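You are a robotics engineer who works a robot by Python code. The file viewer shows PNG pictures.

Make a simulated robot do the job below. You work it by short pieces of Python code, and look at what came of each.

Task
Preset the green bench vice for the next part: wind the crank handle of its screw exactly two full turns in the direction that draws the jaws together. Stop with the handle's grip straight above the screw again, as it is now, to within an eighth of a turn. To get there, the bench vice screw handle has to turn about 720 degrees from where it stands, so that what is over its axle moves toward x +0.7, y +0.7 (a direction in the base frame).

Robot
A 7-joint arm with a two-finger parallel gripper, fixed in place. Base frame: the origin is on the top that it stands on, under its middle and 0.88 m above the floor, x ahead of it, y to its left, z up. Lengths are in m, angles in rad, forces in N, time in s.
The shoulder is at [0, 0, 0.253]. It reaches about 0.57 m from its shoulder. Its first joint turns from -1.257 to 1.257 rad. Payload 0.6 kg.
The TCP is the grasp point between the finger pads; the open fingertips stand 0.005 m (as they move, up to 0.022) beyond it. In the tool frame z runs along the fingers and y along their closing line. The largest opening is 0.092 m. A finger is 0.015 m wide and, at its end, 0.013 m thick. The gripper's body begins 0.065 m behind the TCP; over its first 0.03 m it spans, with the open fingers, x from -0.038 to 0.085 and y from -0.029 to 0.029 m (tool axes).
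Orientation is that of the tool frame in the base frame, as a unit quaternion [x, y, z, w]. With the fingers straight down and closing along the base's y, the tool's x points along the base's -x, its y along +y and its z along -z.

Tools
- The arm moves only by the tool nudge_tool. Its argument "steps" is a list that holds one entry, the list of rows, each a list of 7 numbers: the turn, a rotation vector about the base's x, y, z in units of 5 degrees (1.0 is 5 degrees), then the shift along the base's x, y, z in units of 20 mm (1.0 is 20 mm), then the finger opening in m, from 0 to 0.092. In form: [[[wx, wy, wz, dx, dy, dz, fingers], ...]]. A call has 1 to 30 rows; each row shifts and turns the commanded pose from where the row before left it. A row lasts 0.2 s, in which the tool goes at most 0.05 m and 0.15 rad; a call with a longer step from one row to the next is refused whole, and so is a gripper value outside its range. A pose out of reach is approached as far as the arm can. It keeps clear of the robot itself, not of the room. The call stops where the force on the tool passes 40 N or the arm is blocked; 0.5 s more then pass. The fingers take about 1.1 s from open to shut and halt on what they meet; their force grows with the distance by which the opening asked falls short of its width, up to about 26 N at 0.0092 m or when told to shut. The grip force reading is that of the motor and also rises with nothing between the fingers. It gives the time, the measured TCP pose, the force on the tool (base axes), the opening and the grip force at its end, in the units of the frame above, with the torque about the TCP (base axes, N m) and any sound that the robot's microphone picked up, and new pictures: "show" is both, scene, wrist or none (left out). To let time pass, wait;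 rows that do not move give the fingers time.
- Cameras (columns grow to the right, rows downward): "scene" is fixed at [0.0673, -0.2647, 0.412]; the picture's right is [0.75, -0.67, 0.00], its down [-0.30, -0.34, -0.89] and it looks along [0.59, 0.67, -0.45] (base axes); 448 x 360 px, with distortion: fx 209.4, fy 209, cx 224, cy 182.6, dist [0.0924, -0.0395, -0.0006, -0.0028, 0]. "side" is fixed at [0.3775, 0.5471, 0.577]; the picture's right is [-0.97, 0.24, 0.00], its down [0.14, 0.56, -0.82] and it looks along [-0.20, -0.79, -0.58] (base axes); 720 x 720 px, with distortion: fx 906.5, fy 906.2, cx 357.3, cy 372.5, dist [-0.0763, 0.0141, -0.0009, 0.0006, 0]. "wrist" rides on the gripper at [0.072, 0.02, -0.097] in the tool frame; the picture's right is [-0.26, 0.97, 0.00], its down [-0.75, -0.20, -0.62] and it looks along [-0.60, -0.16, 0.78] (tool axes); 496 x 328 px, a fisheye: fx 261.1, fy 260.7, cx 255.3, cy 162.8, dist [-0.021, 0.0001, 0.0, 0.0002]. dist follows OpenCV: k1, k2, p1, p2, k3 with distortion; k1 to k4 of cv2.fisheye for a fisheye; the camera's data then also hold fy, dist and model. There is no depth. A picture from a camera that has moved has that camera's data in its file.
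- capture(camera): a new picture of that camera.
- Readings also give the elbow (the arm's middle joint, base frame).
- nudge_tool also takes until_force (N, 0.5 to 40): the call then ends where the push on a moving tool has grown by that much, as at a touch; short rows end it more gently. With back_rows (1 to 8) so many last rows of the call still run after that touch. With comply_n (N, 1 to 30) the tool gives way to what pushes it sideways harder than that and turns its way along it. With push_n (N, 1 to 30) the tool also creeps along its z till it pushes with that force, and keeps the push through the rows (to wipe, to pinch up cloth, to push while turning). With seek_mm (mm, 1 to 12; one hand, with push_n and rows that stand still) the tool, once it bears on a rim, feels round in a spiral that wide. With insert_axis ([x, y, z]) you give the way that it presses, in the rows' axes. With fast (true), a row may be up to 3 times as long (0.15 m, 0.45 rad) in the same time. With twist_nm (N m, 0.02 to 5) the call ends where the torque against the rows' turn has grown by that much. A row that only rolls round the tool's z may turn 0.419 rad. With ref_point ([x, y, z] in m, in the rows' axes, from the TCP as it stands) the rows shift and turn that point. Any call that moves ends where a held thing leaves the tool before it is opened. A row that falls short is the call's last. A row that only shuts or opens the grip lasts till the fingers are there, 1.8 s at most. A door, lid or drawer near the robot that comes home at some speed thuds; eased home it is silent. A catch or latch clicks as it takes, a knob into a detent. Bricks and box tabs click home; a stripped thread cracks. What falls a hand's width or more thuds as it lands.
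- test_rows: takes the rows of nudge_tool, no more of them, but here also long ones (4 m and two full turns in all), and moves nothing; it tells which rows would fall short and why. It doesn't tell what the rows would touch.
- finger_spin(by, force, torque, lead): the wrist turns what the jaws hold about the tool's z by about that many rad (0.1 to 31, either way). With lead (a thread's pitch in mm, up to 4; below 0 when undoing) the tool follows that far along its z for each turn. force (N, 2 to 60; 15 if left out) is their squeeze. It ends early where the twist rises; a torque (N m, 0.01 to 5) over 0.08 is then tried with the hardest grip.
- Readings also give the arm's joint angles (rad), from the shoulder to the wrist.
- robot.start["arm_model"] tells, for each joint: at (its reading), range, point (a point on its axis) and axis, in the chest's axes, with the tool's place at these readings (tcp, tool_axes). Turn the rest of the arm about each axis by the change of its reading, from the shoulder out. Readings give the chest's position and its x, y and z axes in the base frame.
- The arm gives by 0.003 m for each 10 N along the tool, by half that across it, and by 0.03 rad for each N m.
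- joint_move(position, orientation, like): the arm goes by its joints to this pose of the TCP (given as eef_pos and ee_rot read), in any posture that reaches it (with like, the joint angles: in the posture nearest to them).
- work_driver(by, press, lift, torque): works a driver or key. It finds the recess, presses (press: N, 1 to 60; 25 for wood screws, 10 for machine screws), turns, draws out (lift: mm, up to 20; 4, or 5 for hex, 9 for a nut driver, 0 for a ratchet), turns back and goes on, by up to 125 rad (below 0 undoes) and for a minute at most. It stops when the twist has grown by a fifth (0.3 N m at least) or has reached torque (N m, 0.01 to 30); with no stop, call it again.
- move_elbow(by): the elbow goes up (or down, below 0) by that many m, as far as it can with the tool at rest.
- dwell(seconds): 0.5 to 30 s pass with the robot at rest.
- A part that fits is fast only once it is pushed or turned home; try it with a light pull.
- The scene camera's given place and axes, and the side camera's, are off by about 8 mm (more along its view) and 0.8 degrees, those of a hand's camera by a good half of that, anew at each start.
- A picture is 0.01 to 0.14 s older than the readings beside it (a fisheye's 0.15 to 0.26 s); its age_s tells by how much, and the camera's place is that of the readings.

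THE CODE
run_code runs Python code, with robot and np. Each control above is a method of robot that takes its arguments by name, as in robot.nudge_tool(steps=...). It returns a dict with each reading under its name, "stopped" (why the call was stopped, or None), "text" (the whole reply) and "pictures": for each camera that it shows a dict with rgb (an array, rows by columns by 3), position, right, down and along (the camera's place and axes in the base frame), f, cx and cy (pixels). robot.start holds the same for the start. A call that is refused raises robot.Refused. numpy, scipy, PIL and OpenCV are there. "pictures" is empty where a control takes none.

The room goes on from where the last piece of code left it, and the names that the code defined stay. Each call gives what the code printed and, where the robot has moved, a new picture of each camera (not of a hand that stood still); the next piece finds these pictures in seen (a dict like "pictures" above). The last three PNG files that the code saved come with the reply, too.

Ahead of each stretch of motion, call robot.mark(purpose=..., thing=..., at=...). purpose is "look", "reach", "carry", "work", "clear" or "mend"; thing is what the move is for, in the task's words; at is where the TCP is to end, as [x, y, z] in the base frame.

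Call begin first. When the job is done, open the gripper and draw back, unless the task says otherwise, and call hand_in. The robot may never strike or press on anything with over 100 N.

Request:
begin()

```text
The code runs in /workdir/runs/start0.
time_s: 0.0
eef_pos: [0.2612, 0.041, 0.2347]
ee_rot: [0.0, 1.0, 0.0, -0.001]
force: [-0.4, -0.1, 0.4]
wrist_torque: [-0.03, -0.03, -0.01]
width: 0.092
grip_force: 0.1
joint angles: [-0.157, 0.272, 0.002, 1.475, 0.002, 1.395, 0.155]
elbow: [0.0705, 0.0109, 0.43]
chest position: [0.0008, 0.0004, 0.2522]
chest axes: [[1.0, 0.0002, 0.0], [-0.0002, 1.0, 0.0], [0.0, 0.0, 1.0]]
at 0 s; pictures: scene, wrist, side
```

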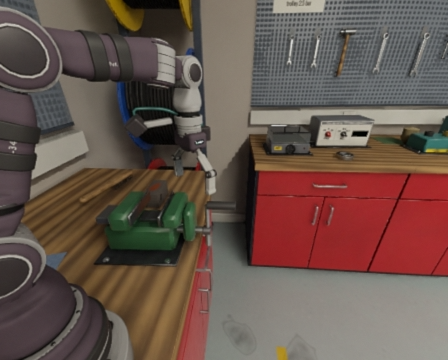

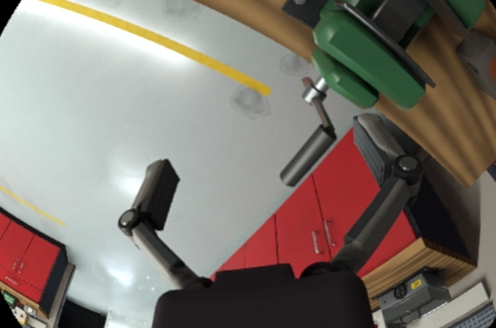

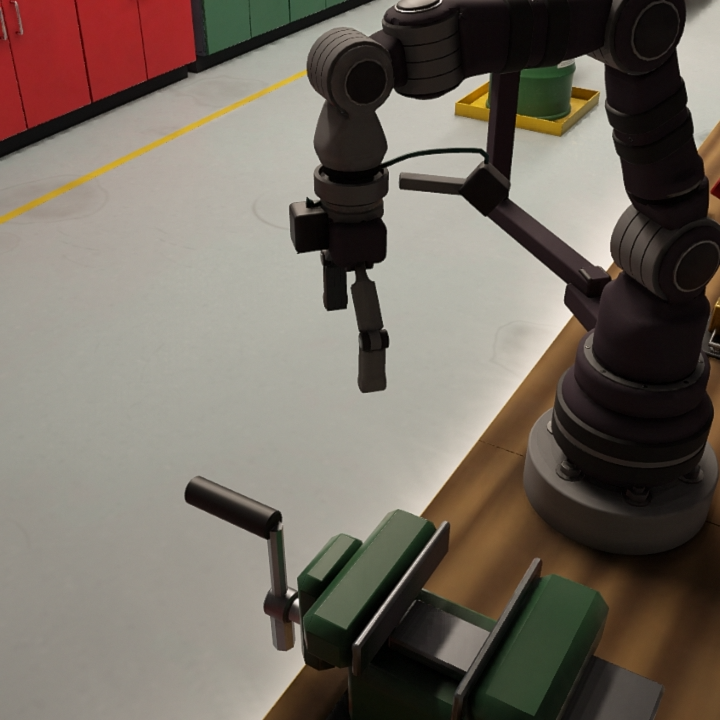

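```python
from PIL import Image
import json
s=robot.start
print(s.keys())
for k,v in s.items():
    if k!='pictures': print(k, v)
for c,p in s['pictures'].items():
    print(c,{k:v for k,v in p.items() if k!='rgb'}, p['rgb'].shape)
def crop(rgb,box,sc,name):
    im=Image.fromarray(rgb).crop(box); im=im.resize((im.width*sc,im.height*sc),Image.BICUBIC); im.save(name)
P=s['pictures']
crop(P['side']['rgb'],(160,440,460,720),4,'a.png')
crop(P['scene']['rgb'],(80,140,260,290),6,'b.png')
crop(P['wrist']['rgb'],(250,0,450,210),5,'c.png')
```

```text
dict_keys(['stopped', 'text', 'time_s', 'eef_pos', 'ee_rot', 'force', 'wrist_torque', 'width', 'grip_force', 'joint angles', 'elbow', 'chest position', 'chest axes', 'pictures', 'arm_model'])
stopped None
text time_s: 0.0
eef_pos: [0.2612, 0.041, 0.2347]
ee_rot: [0.0, 1.0, 0.0, -0.001]
force: [-0.4, -0.1, 0.4]
wrist_torque: [-0.03, -0.03, -0.01]
width: 0.092
grip_force: 0.1
joint angles: [-0.157, 0.272, 0.002, 1.475, 0.002, 1.395, 0.155]
elbow: [0.0705, 0.0109, 0.43]
chest position: [0.0008, 0.0004, 0.2522]
chest axes: [[1.0, 0.0002, 0.0], [-0.0002, 1.0, 0.0], [0.0, 0.0, 1.0]]
time_s 0.0
eef_pos [0.2612, 0.041, 0.2347]
ee_rot [0.0, 1.0, 0.0, -0.001]
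force [-0.4, -0.1, 0.4]
wrist_torque [-0.03, -0.03, -0.01]
width 0.092
grip_force 0.1
joint angles [-0.157, 0.272, 0.002, 1.475, 0.002, 1.395, 0.155]
elbow [0.0705, 0.0109, 0.43]
chest position [0.0008, 0.0004, 0.2522]
chest axes [[1.0, 0.0002, 0.0], [-0.0002, 1.0, 0.0], [0.0, 0.0, 1.0]]
arm_model {'at': [-0.15691, 0.27192, 0.00105, 1.47445, 0.00157, 1.39522, 0.15603], 'range': [[-1.20428, 1.20428], [-1.46608, 2.05949], [-2.56563, 2.56563], [0.03491, 2.56563], [-1.46608, 1.46608], [-2.00713, 2.00713], [-3.00197, 3.00197]], 'point': [[0.0, 0.0, -0.103], [0.0, 0.0, 0.0], [0.0151, 0.0024, 0.0549], [0.0719, 0.0114, 0.177], [0.2148, 0.0342, 0.1743], [0.2606, 0.0414, 0.166], [0.2606, 0.0414, 0.108]], 'axis': [[0.0, 0.0, -1.0], [-0.1563, 0.9877, 0.0], [0.2653, 0.042, 0.9633], [-0.1573, 0.9875, 0.0003], [-0.1726, -0.0272, -0.9846], [-0.1558, 0.9878, 0.0], [0.0, 0.0, -1.0]], 'slides': [False, False, False, False, False, False, False], 'tcp': [0.2606, 0.0414, -0.018], 'tool_axes': [[-1.0, -0.0003, 0.0], [-0.0003, 1.0, 0.0], [0.0, 0.0, -1.0]]}
scene {'position': array([ 0.0673, -0.2647,  0.412 ]), 'right': array([ 0.7462, -0.6657,  0.    ]), 'down': array([-0.3007, -0.3371, -0.8922]), 'along': array([ 0.5939,  0.6658, -0.4517]), 'f': 209.4, 'cx': 224.0, 'cy': 182.6, 'fy': 209.0, 'dist': array([ 0.0924, -0.0395, -0.0006, -0.0028,  0.    ]), 'model': 'radial', 'age_s': 0.044} (360, 448, 3)
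wrist {'position': array([0.1899, 0.0618, 0.3331]), 'right': array([2.621e-01, 9.650e-01, 1.000e-04]), 'down': array([ 0.7533, -0.2047,  0.6251]), 'along': array([ 0.6033, -0.1637, -0.7806]), 'f': 261.1, 'cx': 255.3, 'cy': 162.8, 'fy': 260.7, 'dist': array([-0.021 ,  0.0001,  0.    ,  0.0002]), 'model': 'fisheye', 'age_s': 0.228} (328, 496, 3)
side {'position': array([0.3775, 0.5471, 0.577 ]), 'right': array([-0.9702,  0.2424,  0.    ]), 'down': array([ 0.1399,  0.5598, -0.8168]), 'along': array([-0.198 , -0.7924, -0.577 ]), 'f': 906.5, 'cx': 357.3, 'cy': 372.5, 'fy': 906.2, 'dist': array([-0.0763,  0.0141, -0.0009,  0.0006,  0.    ]), 'model': 'radial', 'age_s': 0.086} (720, 720, 3)
at 0 s; pictures: a.png, b.png, c.png
```

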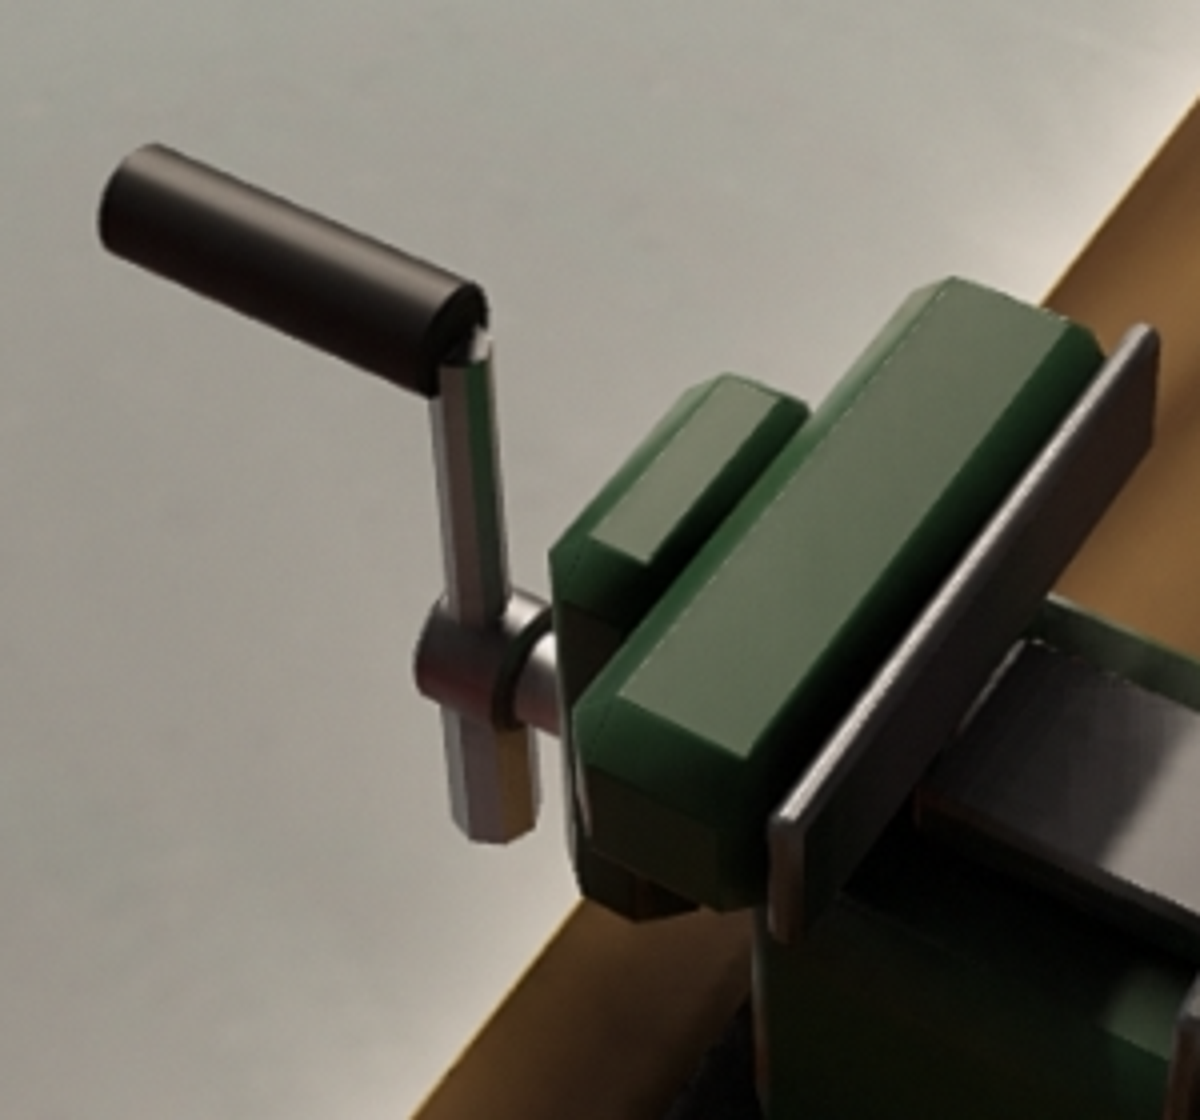

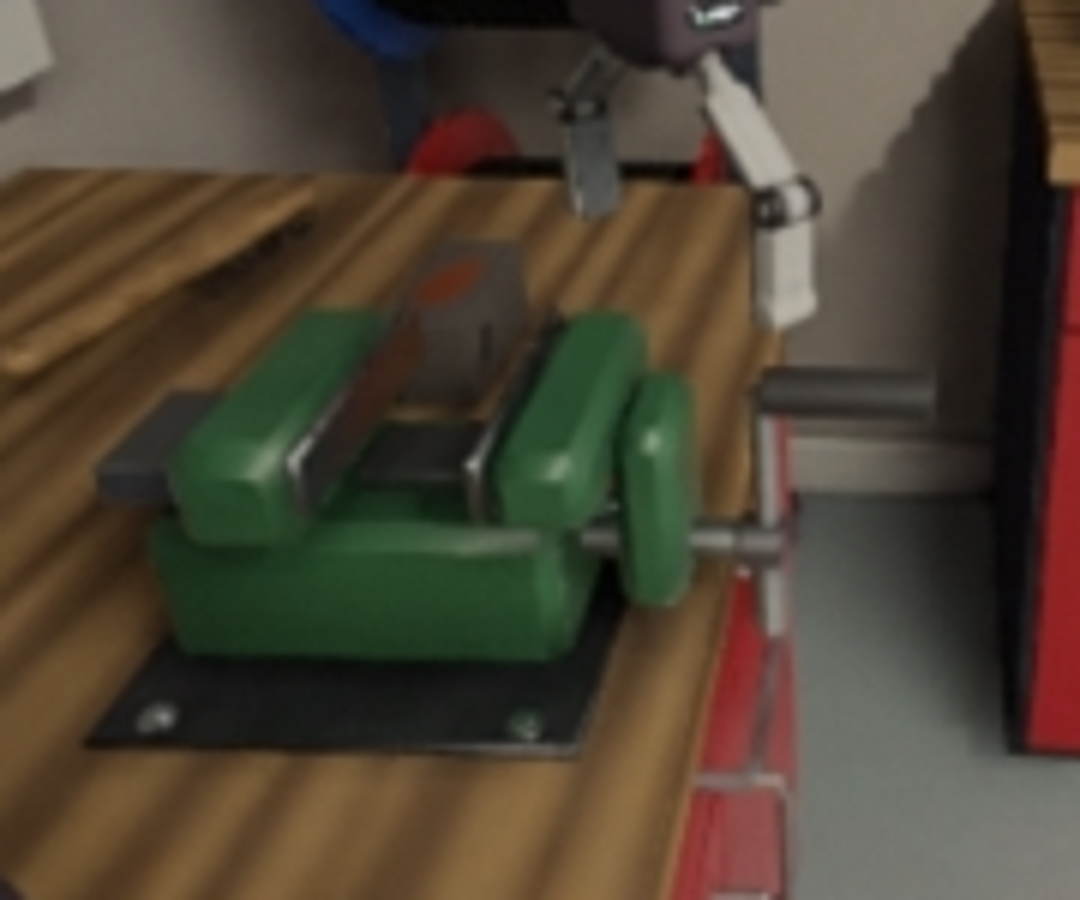

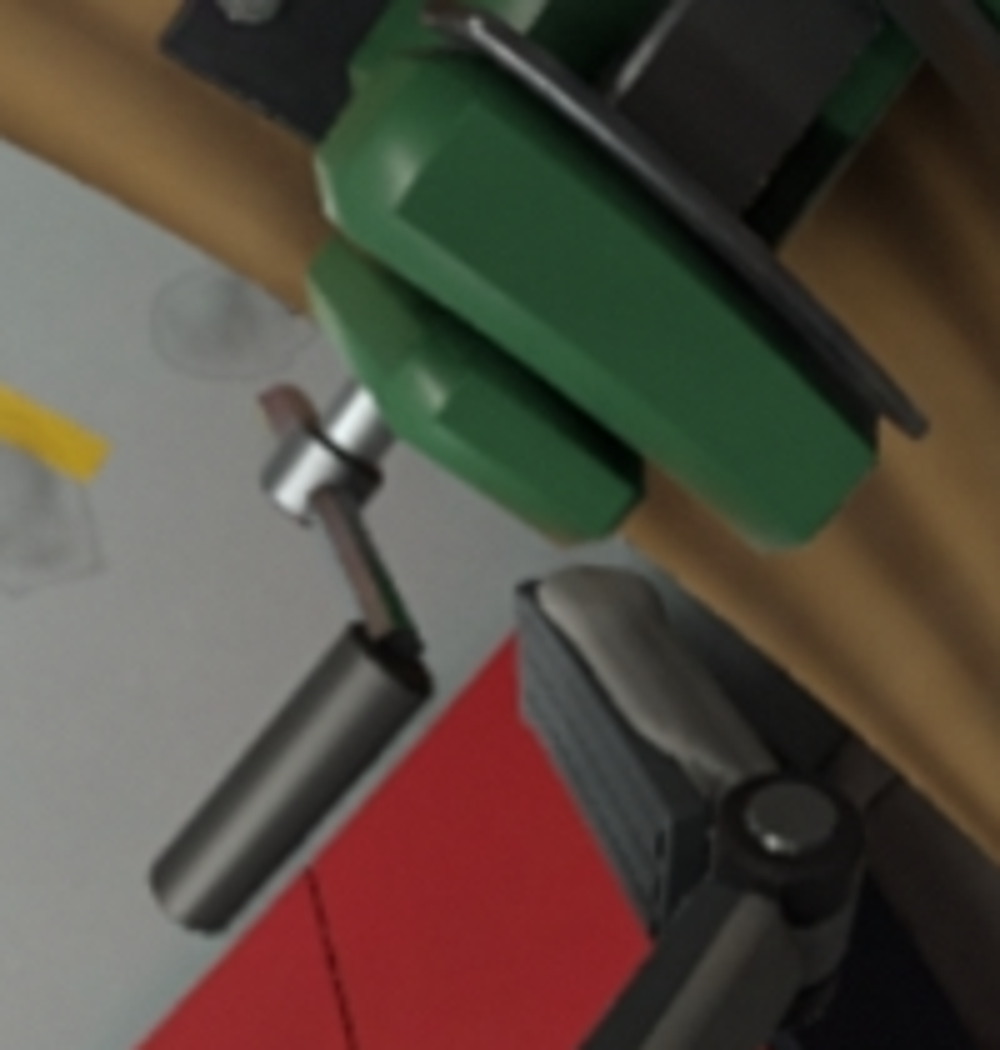

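```python
import cv2
from scipy.spatial.transform import Rotation as Rot
from scipy.optimize import least_squares
np.set_printoptions(precision=4,suppress=True)
def KM(p): return np.array([[p['f'],0,p['cx']],[0,p['fy'],p['cy']],[0,0,1.]])
def RM(p): return np.array([p['right'],p['down'],p['along']])
def ray(p,uv):
    a=np.array(uv,float).reshape(1,1,2)
    if p['model']=='fisheye': n=cv2.fisheye.undistortPoints(a,KM(p),np.array(p['dist']))[0,0]
    else: n=cv2.undistortPoints(a,KM(p),np.array(p['dist']))[0,0]
    d=RM(p).T@np.array([n[0],n[1],1]); return np.array(p['position']),d/np.linalg.norm(d)
def proj(p,X):
    X=np.atleast_2d(X); c=(X-p['position'])@RM(p).T
    if p['model']=='fisheye': return cv2.fisheye.projectPoints(c.reshape(-1,1,3),np.zeros(3),np.zeros(3),KM(p),np.array(p['dist']))[0].reshape(-1,2)
    return cv2.projectPoints(c.reshape(-1,1,3),np.zeros(3),np.zeros(3),KM(p),np.array(p['dist']))[0].reshape(-1,2)
def tri(obs):
    A=np.zeros((3,3));b=np.zeros(3);rs=[]
    for p,uv in obs:
        o,d=ray(p,uv);M=np.eye(3)-np.outer(d,d);A+=M;b+=M@o;rs.append((o,M))
    X=np.linalg.solve(A,b);return X,[round(float(np.linalg.norm(M@(X-o))),4) for o,M in rs]
pts={'gout':dict(side=(192,489),scene=(235,205.3),wrist=(286.5,178.5)),
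'gin':dict(side=(274,524),scene=(206.5,205),wrist=(328,131.5)),
'hub':dict(side=(279,604.5),scene=(207.5,229.8),wrist=(313.5,95)),
'tail':dict(side=(283.3,643.5),scene=(208.5,244.5),wrist=(305.7,80))}
for k,v in pts.items():
    print(k,tri([(P[c],uv) for c,uv in v.items()]))
    for a,b in (('side','scene'),('side','wrist'),('scene','wrist')):
        print('   ',a,b,tri([(P[a],v[a]),(P[b],v[b])]))
tcp=np.array(s['eef_pos'])
for c in P: print(c,proj(P[c],[tcp+[0,.046+.0065,-.005],tcp+[0,-.046-.0065,-.005]]))
crop(P['side']['rgb'],(270,150,430,410),4,'a.png')
crop(P['scene']['rgb'],(150,90,250,210),8,'b.png')
crop(P['wrist']['rgb'],(0,0,496,328),2,'c.png')
```

```text
gout (array([0.3773, 0.0442, 0.1281]), [0.0013, 0.0015, 0.0011])
    side scene (array([0.3769, 0.043 , 0.1279]), [0.0011, 0.0011])
    side wrist (array([0.3762, 0.0455, 0.1295]), [0.0003, 0.0003])
    scene wrist (array([0.38 , 0.045, 0.126]), [0.0003, 0.0003])
gin (array([0.3266, 0.0937, 0.1284]), [0.0026, 0.0022, 0.0026])
    side scene (array([0.3253, 0.0919, 0.1273]), [0.0017, 0.0017])
    side wrist (array([0.3257, 0.0954, 0.1313]), [0.0018, 0.0018])
    scene wrist (array([0.331 , 0.0958, 0.1245]), [0.0009, 0.0009])
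hub (array([0.3275, 0.096 , 0.0471]), [0.0023, 0.0022, 0.001])
    side scene (array([0.3271, 0.0952, 0.0468]), [0.0021, 0.0021])
    side wrist (array([0.3264, 0.0972, 0.0487]), [0.0012, 0.0012])
    scene wrist (array([0.3302, 0.097 , 0.0445]), [0.0006, 0.0006])
tail (array([ 0.3266,  0.0943, -0.0019]), [0.0025, 0.003, 0.0016])
    side scene (array([ 0.3263,  0.0929, -0.0022]), [0.0026, 0.0026])
    side wrist (array([0.3251, 0.096 , 0.0007]), [0.0009, 0.0009])
    scene wrist (array([ 0.3302,  0.0961, -0.0065]), [0.0013, 0.0013])
scene [[178.6873 174.6853]
 [210.3311 193.4501]]
wrist [[357.1407 126.8589]
 [159.9721 170.2589]]
side [[361.7817 393.4546]
 [326.5958 310.8844]]
at 0 s; pictures: a.png, b.png, c.png
```

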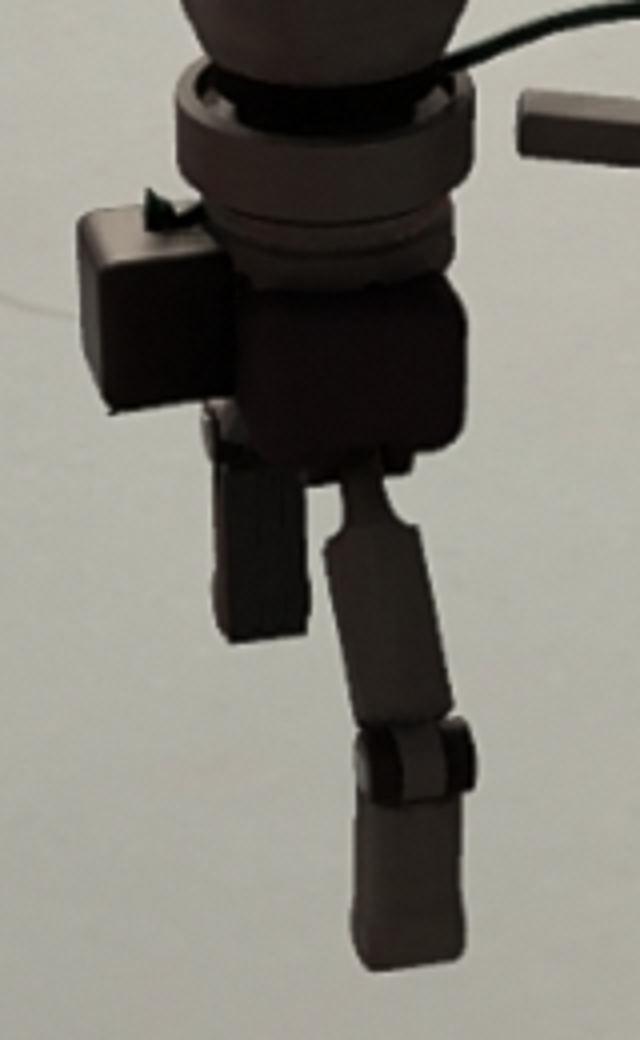

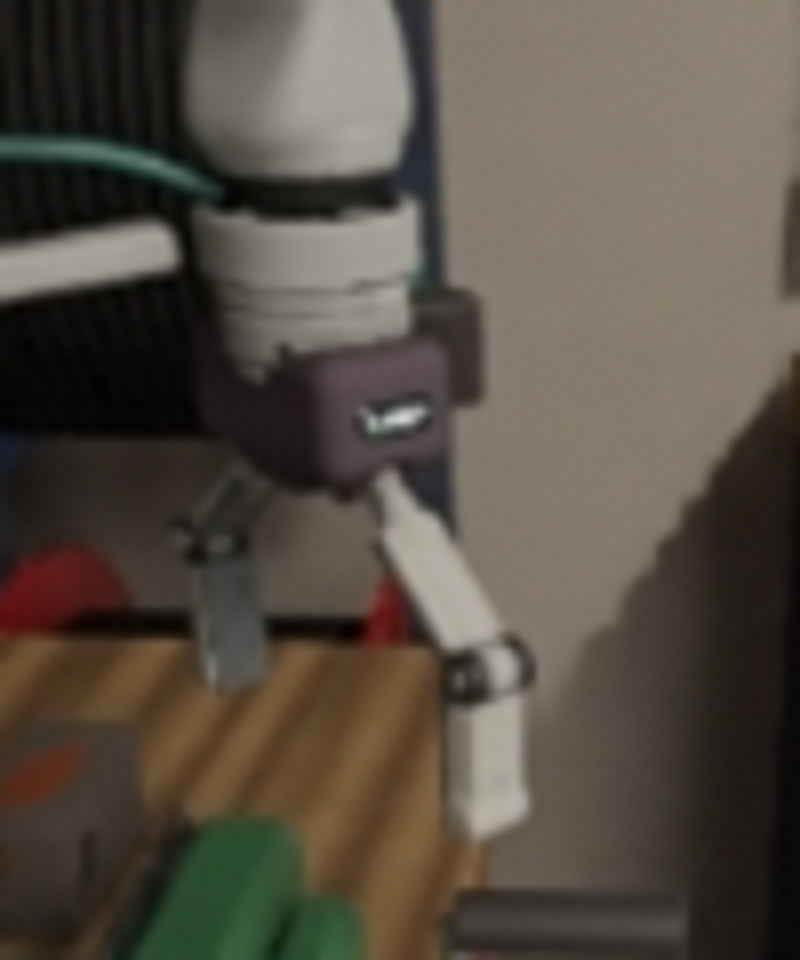

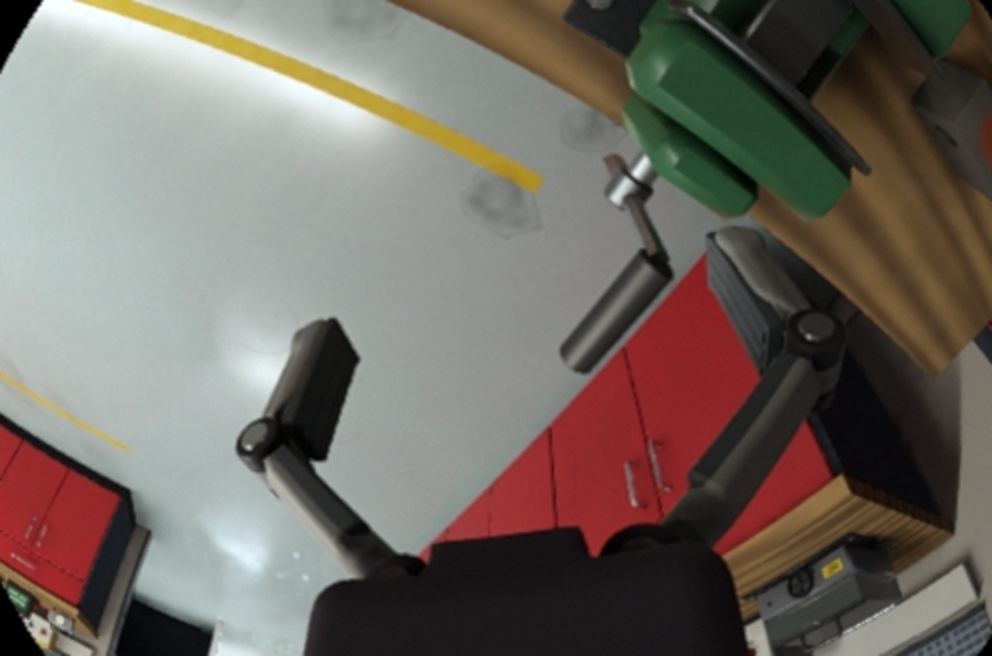

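```python
am=s['arm_model']; chest=np.array(s['chest position']); CA=np.array(s['chest axes']).T
q0=np.array(am['at']); rng=np.array(am['range']); JP=np.array(am['point']); JA=np.array(am['axis']); JA/=np.linalg.norm(JA,axis=1)[:,None]
def fk(q,full=False):
    R=np.eye(3);p=np.zeros(3);pts=[]
    for i in range(7):
        pts.append(chest+CA@(R@JP[i]+p))
        Ri=Rot.from_rotvec(JA[i]*(q[i]-q0[i])).as_matrix()
        p=p+R@(JP[i]-Ri@JP[i]);R=R@Ri
    X=chest+CA@(R@np.array(am['tcp'])+p);RR=CA@R@np.array(am['tool_axes']).T
    return (X,RR,np.array(pts)) if full else (X,RR)
def ik(X,R,qi,w=0.003):
    def f(q):
        x,r=fk(q);return np.r_[x-X,0.15*Rot.from_matrix(r@R.T).as_rotvec(),w*(q-qi)]
    o=least_squares(f,np.clip(qi,rng[:,0]+1e-3,rng[:,1]-1e-3),bounds=(rng[:,0],rng[:,1]))
    return o.x,np.linalg.norm(o.fun[:6])
Z=np.array([0,0,1.])
def frame(yaw):
    a=np.array([np.cos(yaw),np.sin(yaw),0]);t=np.cross(Z,a);return a,t
a,t=frame(np.radians(-45))
def toolR(phi,lam,a,t):
    phi,lam=np.radians([phi,lam])
    z=np.cos(lam)*(np.sin(phi)*t-np.cos(phi)*Z)-np.sin(lam)*a
    y=-(np.cos(phi)*t+np.sin(phi)*Z); x=np.cross(y,z)
    return np.array([x,y,z]).T
hub=np.array([0.327,0.095,0.0475]);r=0.0805
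print(toolR(45,8,a,t))
for phi in (25,35,45,55):
  for lam in (0,6,12):
    R=toolR(phi,lam,a,t);q=q0.copy();q[6]=-2.0;Q=[];E=[]
    for th in np.radians(np.arange(0,361,15)):
        X=hub+0.053*a+r*(np.cos(th)*Z+np.sin(th)*t)
        q,e=ik(X,R,q);Q.append(q);E.append(e)
    Q=np.array(Q);print(phi,lam,'err %.4f'%max(E),Q.min(0).round(2),Q.max(0).round(2))
```

```text
[[ 0.7698 -0.5     0.3967]
 [-0.6306 -0.5     0.5935]
 [-0.0984 -0.7071 -0.7002]]
25 0 err 0.0001 [-0.09  0.62 -0.08  0.68 -0.45  0.13 -2.49] [ 0.23  1.42  0.15  1.87 -0.17  0.78 -2.1 ]
25 6 err 0.0013 [-0.07  0.7   0.18  0.24 -0.37  0.33 -2.59] [ 0.46  1.63  0.36  1.76 -0.03  1.06 -2.12]
25 12 err 0.0100 [-0.03  0.82  0.31  0.24 -0.39  0.54 -2.68] [ 0.6   1.73  0.52  1.63 -0.    1.25 -2.16]
35 0 err 0.0001 [-0.    0.62 -0.11  0.99 -0.64 -0.03 -2.63] [ 0.34  1.38  0.15  1.95 -0.29  0.46 -2.13]
35 6 err 0.0001 [ 0.07  0.7  -0.05  0.77 -0.68  0.16 -2.62] [ 0.42  1.47  0.24  1.82 -0.35  0.63 -2.15]
35 12 err 0.0002 [ 0.08  0.8   0.1   0.35 -0.63  0.38 -2.64] [ 0.55  1.67  0.46  1.68 -0.26  0.94 -2.17]
45 0 err 0.0002 [ 0.09  0.67 -0.14  1.14 -0.86 -0.14 -2.79] [ 0.44  1.43  0.17  1.98 -0.41  0.2  -2.22]
45 6 err 0.0002 [ 0.15  0.75 -0.07  0.95 -0.86  0.07 -2.75] [ 0.52  1.51  0.24  1.85 -0.48  0.38 -2.23]
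45 12 err 0.0001 [ 0.2   0.84  0.03  0.65 -0.85  0.29 -2.72] [ 0.6   1.65  0.37  1.7  -0.5   0.62 -2.24]
55 0 err 0.0002 [ 0.18  0.76 -0.16  1.16 -1.07 -0.18 -2.93] [ 0.55  1.56  0.21  1.98 -0.54  0.01 -2.35]
55 6 err 0.0002 [ 0.24  0.83 -0.07  0.97 -1.04  0.04 -2.88] [ 0.62  1.63  0.27  1.85 -0.6   0.19 -2.36]
55 12 err 0.0002 [ 0.28  0.92  0.03  0.69 -1.01  0.28 -2.82] [ 0.69  1.76  0.4   1.7  -0.63  0.47 -2.36]
at 0 s; pictures: none, as the robot has not moved
```

```python
def crank_model(hub,a,t,r,th=0,L0=0.003,L1=0.071,rg=0.011):
    u=np.cos(th)*Z+np.sin(th)*t; G=hub+r*u; ang=np.linspace(0,2*np.pi,40)[:,None]
    circ=np.cos(ang)*Z+np.sin(ang)*t
    return [G+L0*a+rg*circ,G+L1*a+rg*circ,hub+0.009*a+0.012*circ,hub-0.009*a+0.012*circ,np.array([hub-0.045*u,G]),np.array([hub-0.2*a,hub+0.02*a])]
def overlay(p,curves,box,sc,name,gain=1.0):
    im=Image.fromarray(np.clip(255*(p['rgb']/255.)**(1/gain),0,255).astype(np.uint8)).crop(box); im=np.array(im.resize((im.width*sc,im.height*sc),Image.BICUBIC))
    for c in curves:
        c=np.array(c)
        if len(c)==2: c=np.linspace(c[0],c[1],20)
        uv=(proj(p,c)+0.5-np.array(box[:2]))*sc-0.5
        cv2.polylines(im,[np.round(uv*8).astype(np.int32)],False,(0,255,255),1,cv2.LINE_AA,3)
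    Image.fromarray(im).save(name)
M=crank_model(hub,a,t,r)
overlay(P['side'],M,(170,465,330,665),6,'a.png',1.5)
overlay(P['scene'],M,(175,190,245,255),14,'b.png',1.3)
overlay(P['wrist'],M,(270,65,350,195),9,'c.png',1.3)
```

```text
at 0 s; pictures: a.png, b.png, c.png
```

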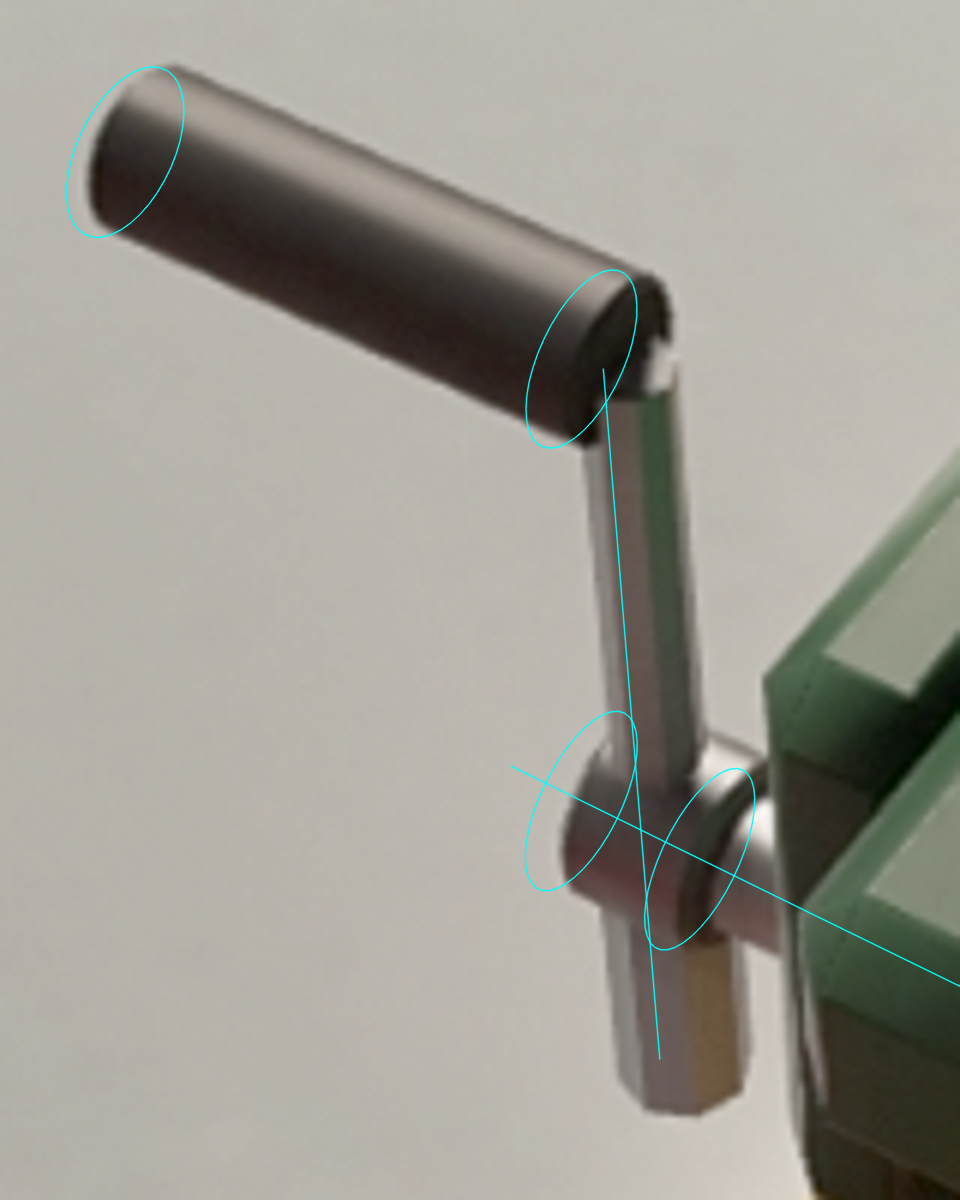

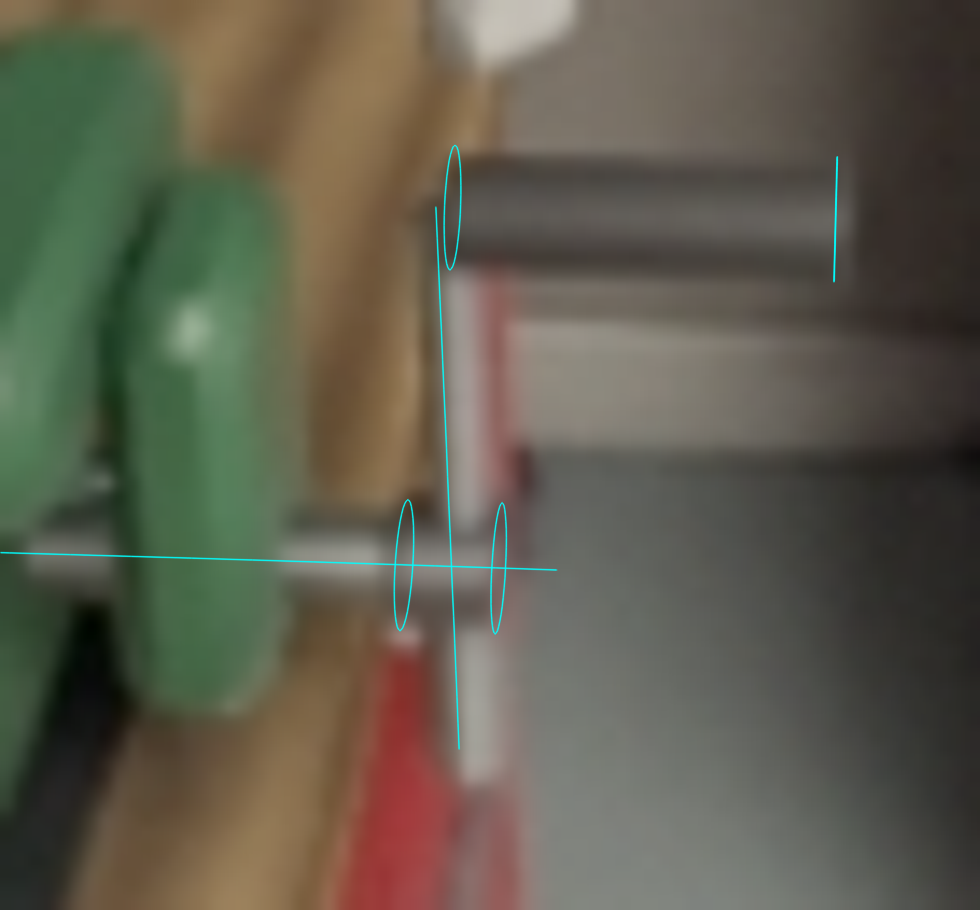

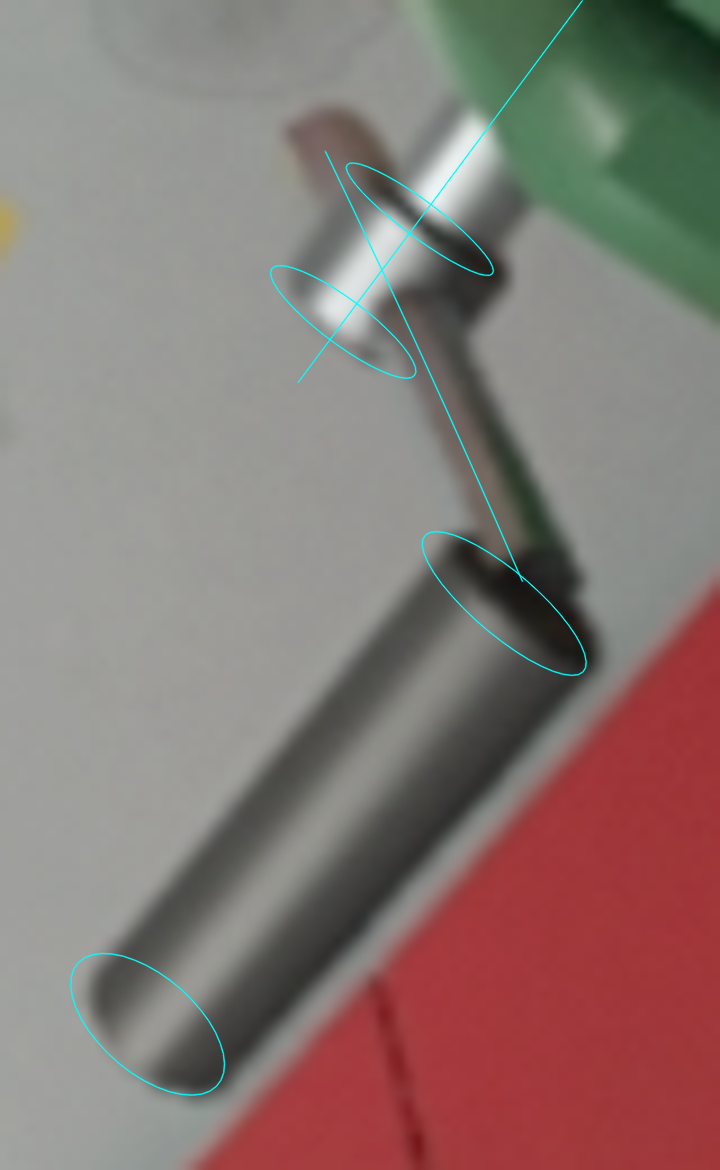

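```python
def onplane(p,uv,z):
    o,d=ray(p,uv);return o+d*(z-o[2])/d[2]
def edge(p,p0,p1,n=25,w=4):
    g=cv2.GaussianBlur(p['rgb'].astype(np.float32),(0,0),0.7)
    p0=np.array(p0,float);p1=np.array(p1,float);d=(p1-p0)/np.linalg.norm(p1-p0);nn=np.array([-d[1],d[0]]);out=[]
    ss=np.arange(-w,w+.01,.1)
    for k in np.linspace(0,1,n):
        c=p0+(p1-p0)*k;xy=(c+ss[:,None]*nn).astype(np.float32)
        v=cv2.remap(g,xy[None,:,0].copy(),xy[None,:,1].copy(),cv2.INTER_CUBIC)[0]
        gr=np.linalg.norm(v[6:]-v[:-6],axis=1);out.append(c+ss[3+gr.argmax()]*nn)
    return np.array(out)
def linefit(p,uv,z):
    X=np.array([onplane(p,u,z) for u in uv])[:,:2];m=X.mean(0);U,S,V=np.linalg.svd(X-m);d=V[0]*np.sign(V[0][0])
    return round(np.degrees(np.arctan2(d[1],d[0])),2),m,'a=%.4f t=%.4f'%(m@a[:2],m@t[:2]),'rms %.4f len %.3f'%(S[1]/np.sqrt(len(X)),np.ptp((X-m)@d))
print('side bench',linefit(P['side'],edge(P['side'],(428,505),(585,318),w=6),0))
print('side bench2',linefit(P['side'],np.r_[edge(P['side'],(428,505),(560,346),w=6),edge(P['side'],(266,716),(298,672),8,w=5)],0))
print('wrist bench',linefit(P['wrist'],edge(P['wrist'],(205,5),(305,59),w=4),0))
print('scene bench',linefit(P['scene'],edge(P['scene'],(178,350),(201,240),w=3),0))
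print('scene plate',linefit(P['scene'],edge(P['scene'],(98,264),(174,265),w=2),0.003))
print('side grip up',linefit(P['side'],edge(P['side'],(205,478),(270,507),w=3),0.134))
print('side grip lo',linefit(P['side'],edge(P['side'],(192,505),(262,536),w=3),0.122))
print('wrist grip l',linefit(P['wrist'],edge(P['wrist'],(283,171),(316,129),w=3),0.132))
print('wrist grip r',linefit(P['wrist'],edge(P['wrist'],(298,183),(333,143),w=2),0.132))
print('side jaw',linefit(P['side'],edge(P['side'],(457,692),(533,566),w=3),0.105))
overlay(P['side'],[],(240,470,720,720),3,'a.png',1.8)
overlay(P['side'],[],(500,180,720,570),3,'b.png',1.8)
overlay(P['wrist'],[],(190,0,496,200),4,'c.png',1.4)
```

```text
side bench (np.float64(41.45), array([ 0.039 , -0.1462]), 'a=0.1310 t=-0.0757', 'rms 0.0039 len 0.383')
side bench2 (np.float64(44.84), array([ 0.1289, -0.0636]), 'a=0.1361 t=0.0462', 'rms 0.0025 len 0.567')
wrist bench (np.float64(44.77), array([0.2438, 0.0483]), 'a=0.1382 t=0.2066', 'rms 0.0003 len 0.146')
scene bench (np.float64(45.87), array([0.2172, 0.0105]), 'a=0.1462 t=0.1610', 'rms 0.0020 len 0.258')
scene plate (np.float64(-42.27), array([0.1574, 0.1521]), 'a=0.0037 t=0.2188', 'rms 0.0026 len 0.178')
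side grip up (np.float64(-44.92), array([0.3447, 0.062 ]), 'a=0.1999 t=0.2876', 'rms 0.0002 len 0.058')
side grip lo (np.float64(-44.95), array([0.3555, 0.0767]), 'a=0.1972 t=0.3056', 'rms 0.0002 len 0.062')
wrist grip l (np.float64(-45.19), array([0.341, 0.064]), 'a=0.1959 t=0.2863', 'rms 0.0003 len 0.057')
wrist grip r (np.float64(-45.23), array([0.3612, 0.0773]), 'a=0.2007 t=0.3101', 'rms 0.0003 len 0.059')
side jaw (np.float64(42.61), array([0.1976, 0.1995]), 'a=-0.0014 t=0.2808', 'rms 0.0009 len 0.119')
at 0 s; pictures: a.png, b.png, c.png
```

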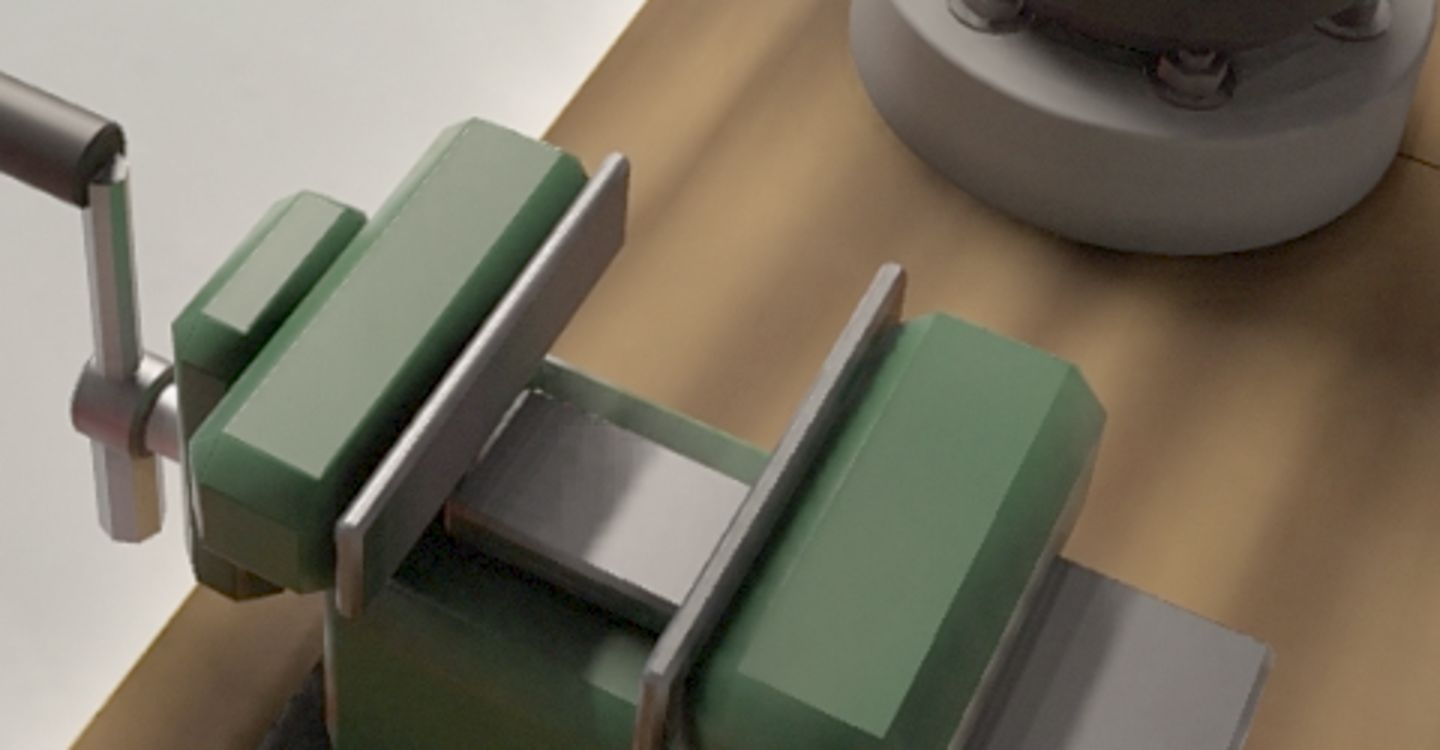

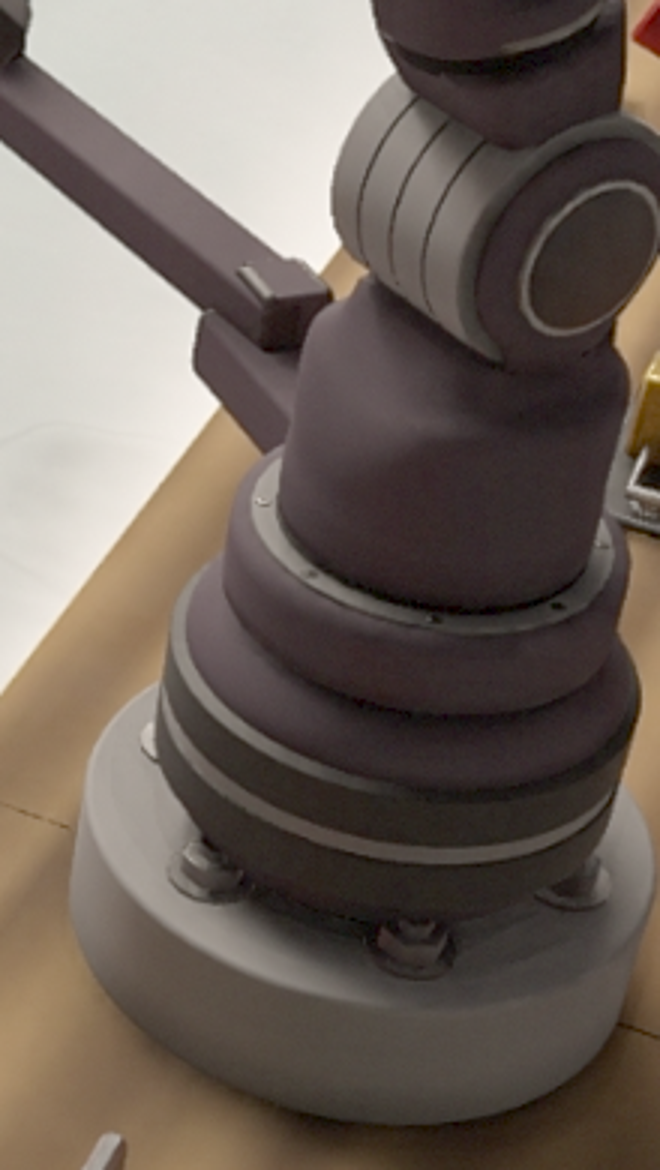

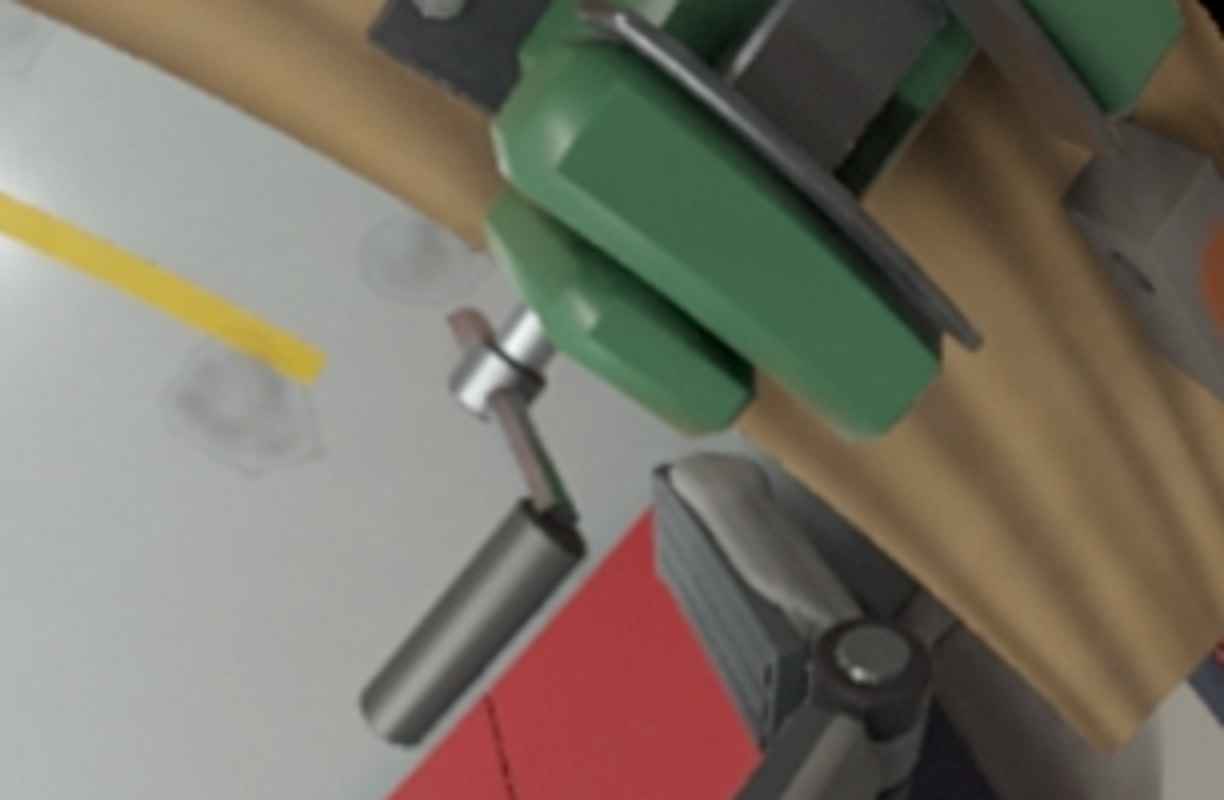

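```python
from scipy.spatial.transform import Slerp
def mkrows(p0,R0,poses):
    rows=[];p,R=np.array(p0),R0
    for X,RR,w in poses:
        rv=Rot.from_matrix(RR@R.T).as_rotvec()
        rows.append([float(v) for v in np.r_[np.degrees(rv)/5,(X-p)/0.02,w]]);p,R=X,RR
    return rows
def ease(n,ramp=4):
    v=np.minimum(1,np.minimum(np.arange(1,n+1),np.arange(n,0,-1))/(ramp+1.));return np.cumsum(v)/v.sum()
hub=0.1635*a+0.298*t+0.0475*Z; r=0.0805; off=0.054
Rg=toolR(40,7,a,t); zt=Rg[:,2]
G=hub+off*a+r*Z; pre=G-0.055*zt
p0=np.array(s['eef_pos']);R0=Rot.from_quat(s['ee_rot']).as_matrix()
sl=Slerp([0,1],Rot.from_matrix([R0,Rg]))
c1=pre-0.04*zt
poses=[((1-k)**2*p0+2*k*(1-k)*c1+k*k*pre,sl(k).as_matrix(),0.092+(0.052-0.092)*k) for k in ease(22,3)]
rows_app=mkrows(p0,R0,poses)
print(G,pre,np.linalg.norm(np.array(rows_app)[:,:3],axis=1).max()*5)
print(robot.test_rows(steps=[rows_app])['text'])
ps=[poses[5],poses[10],poses[15],poses[21],(G,Rg,0.05)]+[(hub+off*a+r*(np.cos(th)*Z+np.sin(th)*t),Rg,0.02) for th in np.radians(np.arange(30,721,30))]
print(robot.test_rows(steps=[mkrows(p0,R0,ps)])['text'])
```

```text
[0.3645 0.0569 0.128 ] [0.3444 0.0274 0.1698] 7.385831232702705
every row is in reach
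every row is in reach
at 0 s; pictures: scene, wrist, side
```

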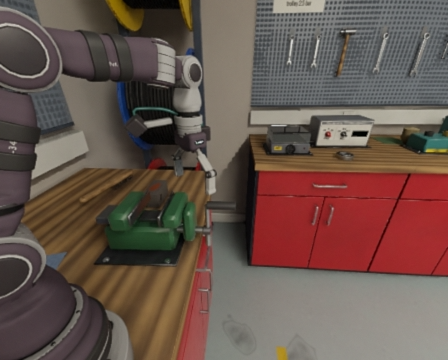

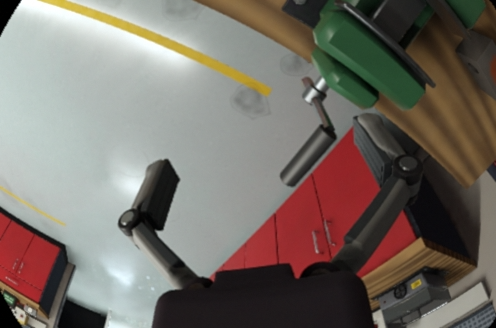

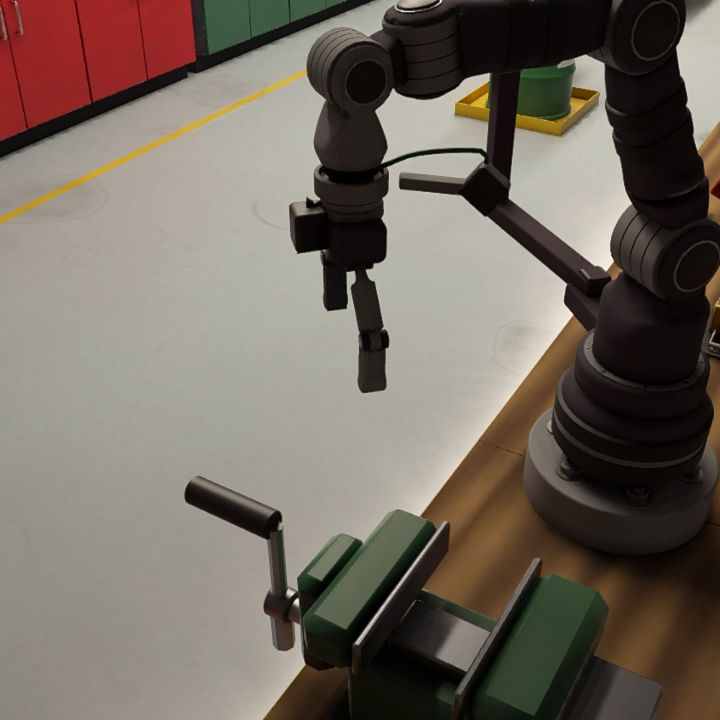

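```python
robot.mark(purpose="reach",thing="the grip of the vice's crank handle",at=[float(v) for v in G])
o=robot.nudge_tool(steps=[rows_app]); print(o['text'])
cmd=pre.copy()
def err(o):
    return np.array(o['eef_pos'])-cmd, np.degrees(Rot.from_matrix(Rot.from_quat(o['ee_rot']).as_matrix()@Rg.T).as_rotvec())
print(err(o))
```

```text
time_s: 5.2
eef_pos: [0.3412, 0.0266, 0.1697]
ee_rot: [0.874, -0.341, 0.078, -0.338]
force: [-1.0, -0.4, -0.4]
wrist_torque: [0.0, 0.0, -0.01]
width: 0.0517
grip_force: 0.1
joint angles: [0.19, 0.651, -0.311, 1.55, -1.049, 0.476, -2.079]
elbow: [0.1262, -0.0327, 0.3909]
joints allow a turn about the tool's z of: [6.283, -1.047]
chest position: [0.0008, 0.0004, 0.2522]
chest axes: [[1.0, 0.0, 0.0], [0.0, 1.0, 0.0], [0.0, 0.0, 1.0]]
(array([-0.0032, -0.0008, -0.0001]), array([ 0.0839, -0.0136, -0.1647]))
at 5 s; pictures: scene, wrist, side
```

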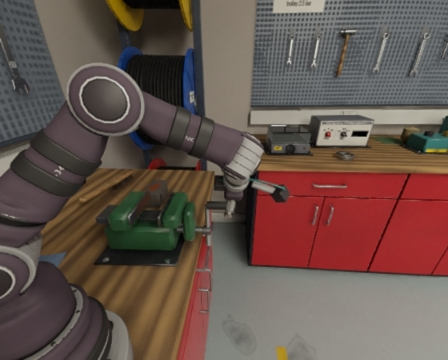

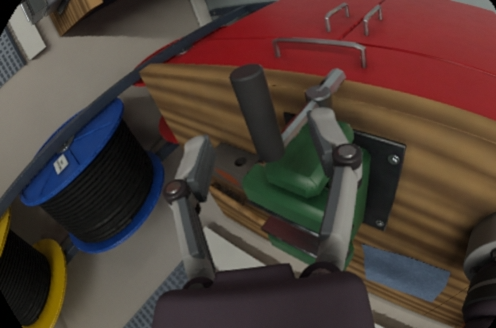

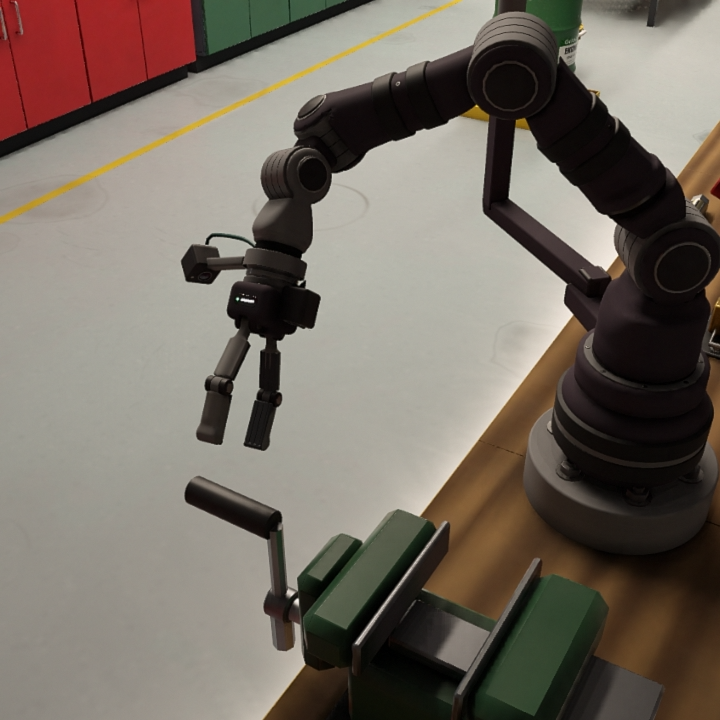

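```python
o1=o;P1=dict(seen)
print({k:v for k,v in P1['wrist'].items() if k!='rgb'})
print(fk(np.array(o['joint angles']))[0])
M=crank_model(hub,a,t,r)
X=np.array(o['eef_pos']);Rm=Rot.from_quat(o['ee_rot']).as_matrix()
def fingers(X,Rm,w,zt=0.018):
    out=[]
    for sg in (1,-1):
        out.append(np.array([X+Rm@np.array([x,sg*w/2,z]) for x,z in ((-.0075,zt),(.0075,zt),(.0075,zt-.035),(-.0075,zt-.035),(-.0075,zt))]))
    return out
F=fingers(X,Rm,o['width'])
overlay(P1['wrist'],M+F,(160,50,380,220),5,'a.png',1.4)
overlay(P1['side'],M+F,(170,250,340,550),4,'b.png',1.6)
overlay(P1['wrist'],[],(220,55,360,180),8,'c.png',1.4)
```

```text
{'position': array([ 0.3512, -0.082 ,  0.2231]), 'right': array([-0.721 , -0.3536, -0.5958]), 'down': array([-0.6878,  0.2623,  0.6768]), 'along': array([-0.0831,  0.8978, -0.4324]), 'f': 261.1, 'cx': 255.3, 'cy': 162.8, 'fy': 260.7, 'dist': array([-0.021 ,  0.0001,  0.    ,  0.0002]), 'model': 'fisheye', 'age_s': 0.236}
[0.3431 0.027  0.1677]
at 5 s; pictures: a.png, b.png, c.png
```

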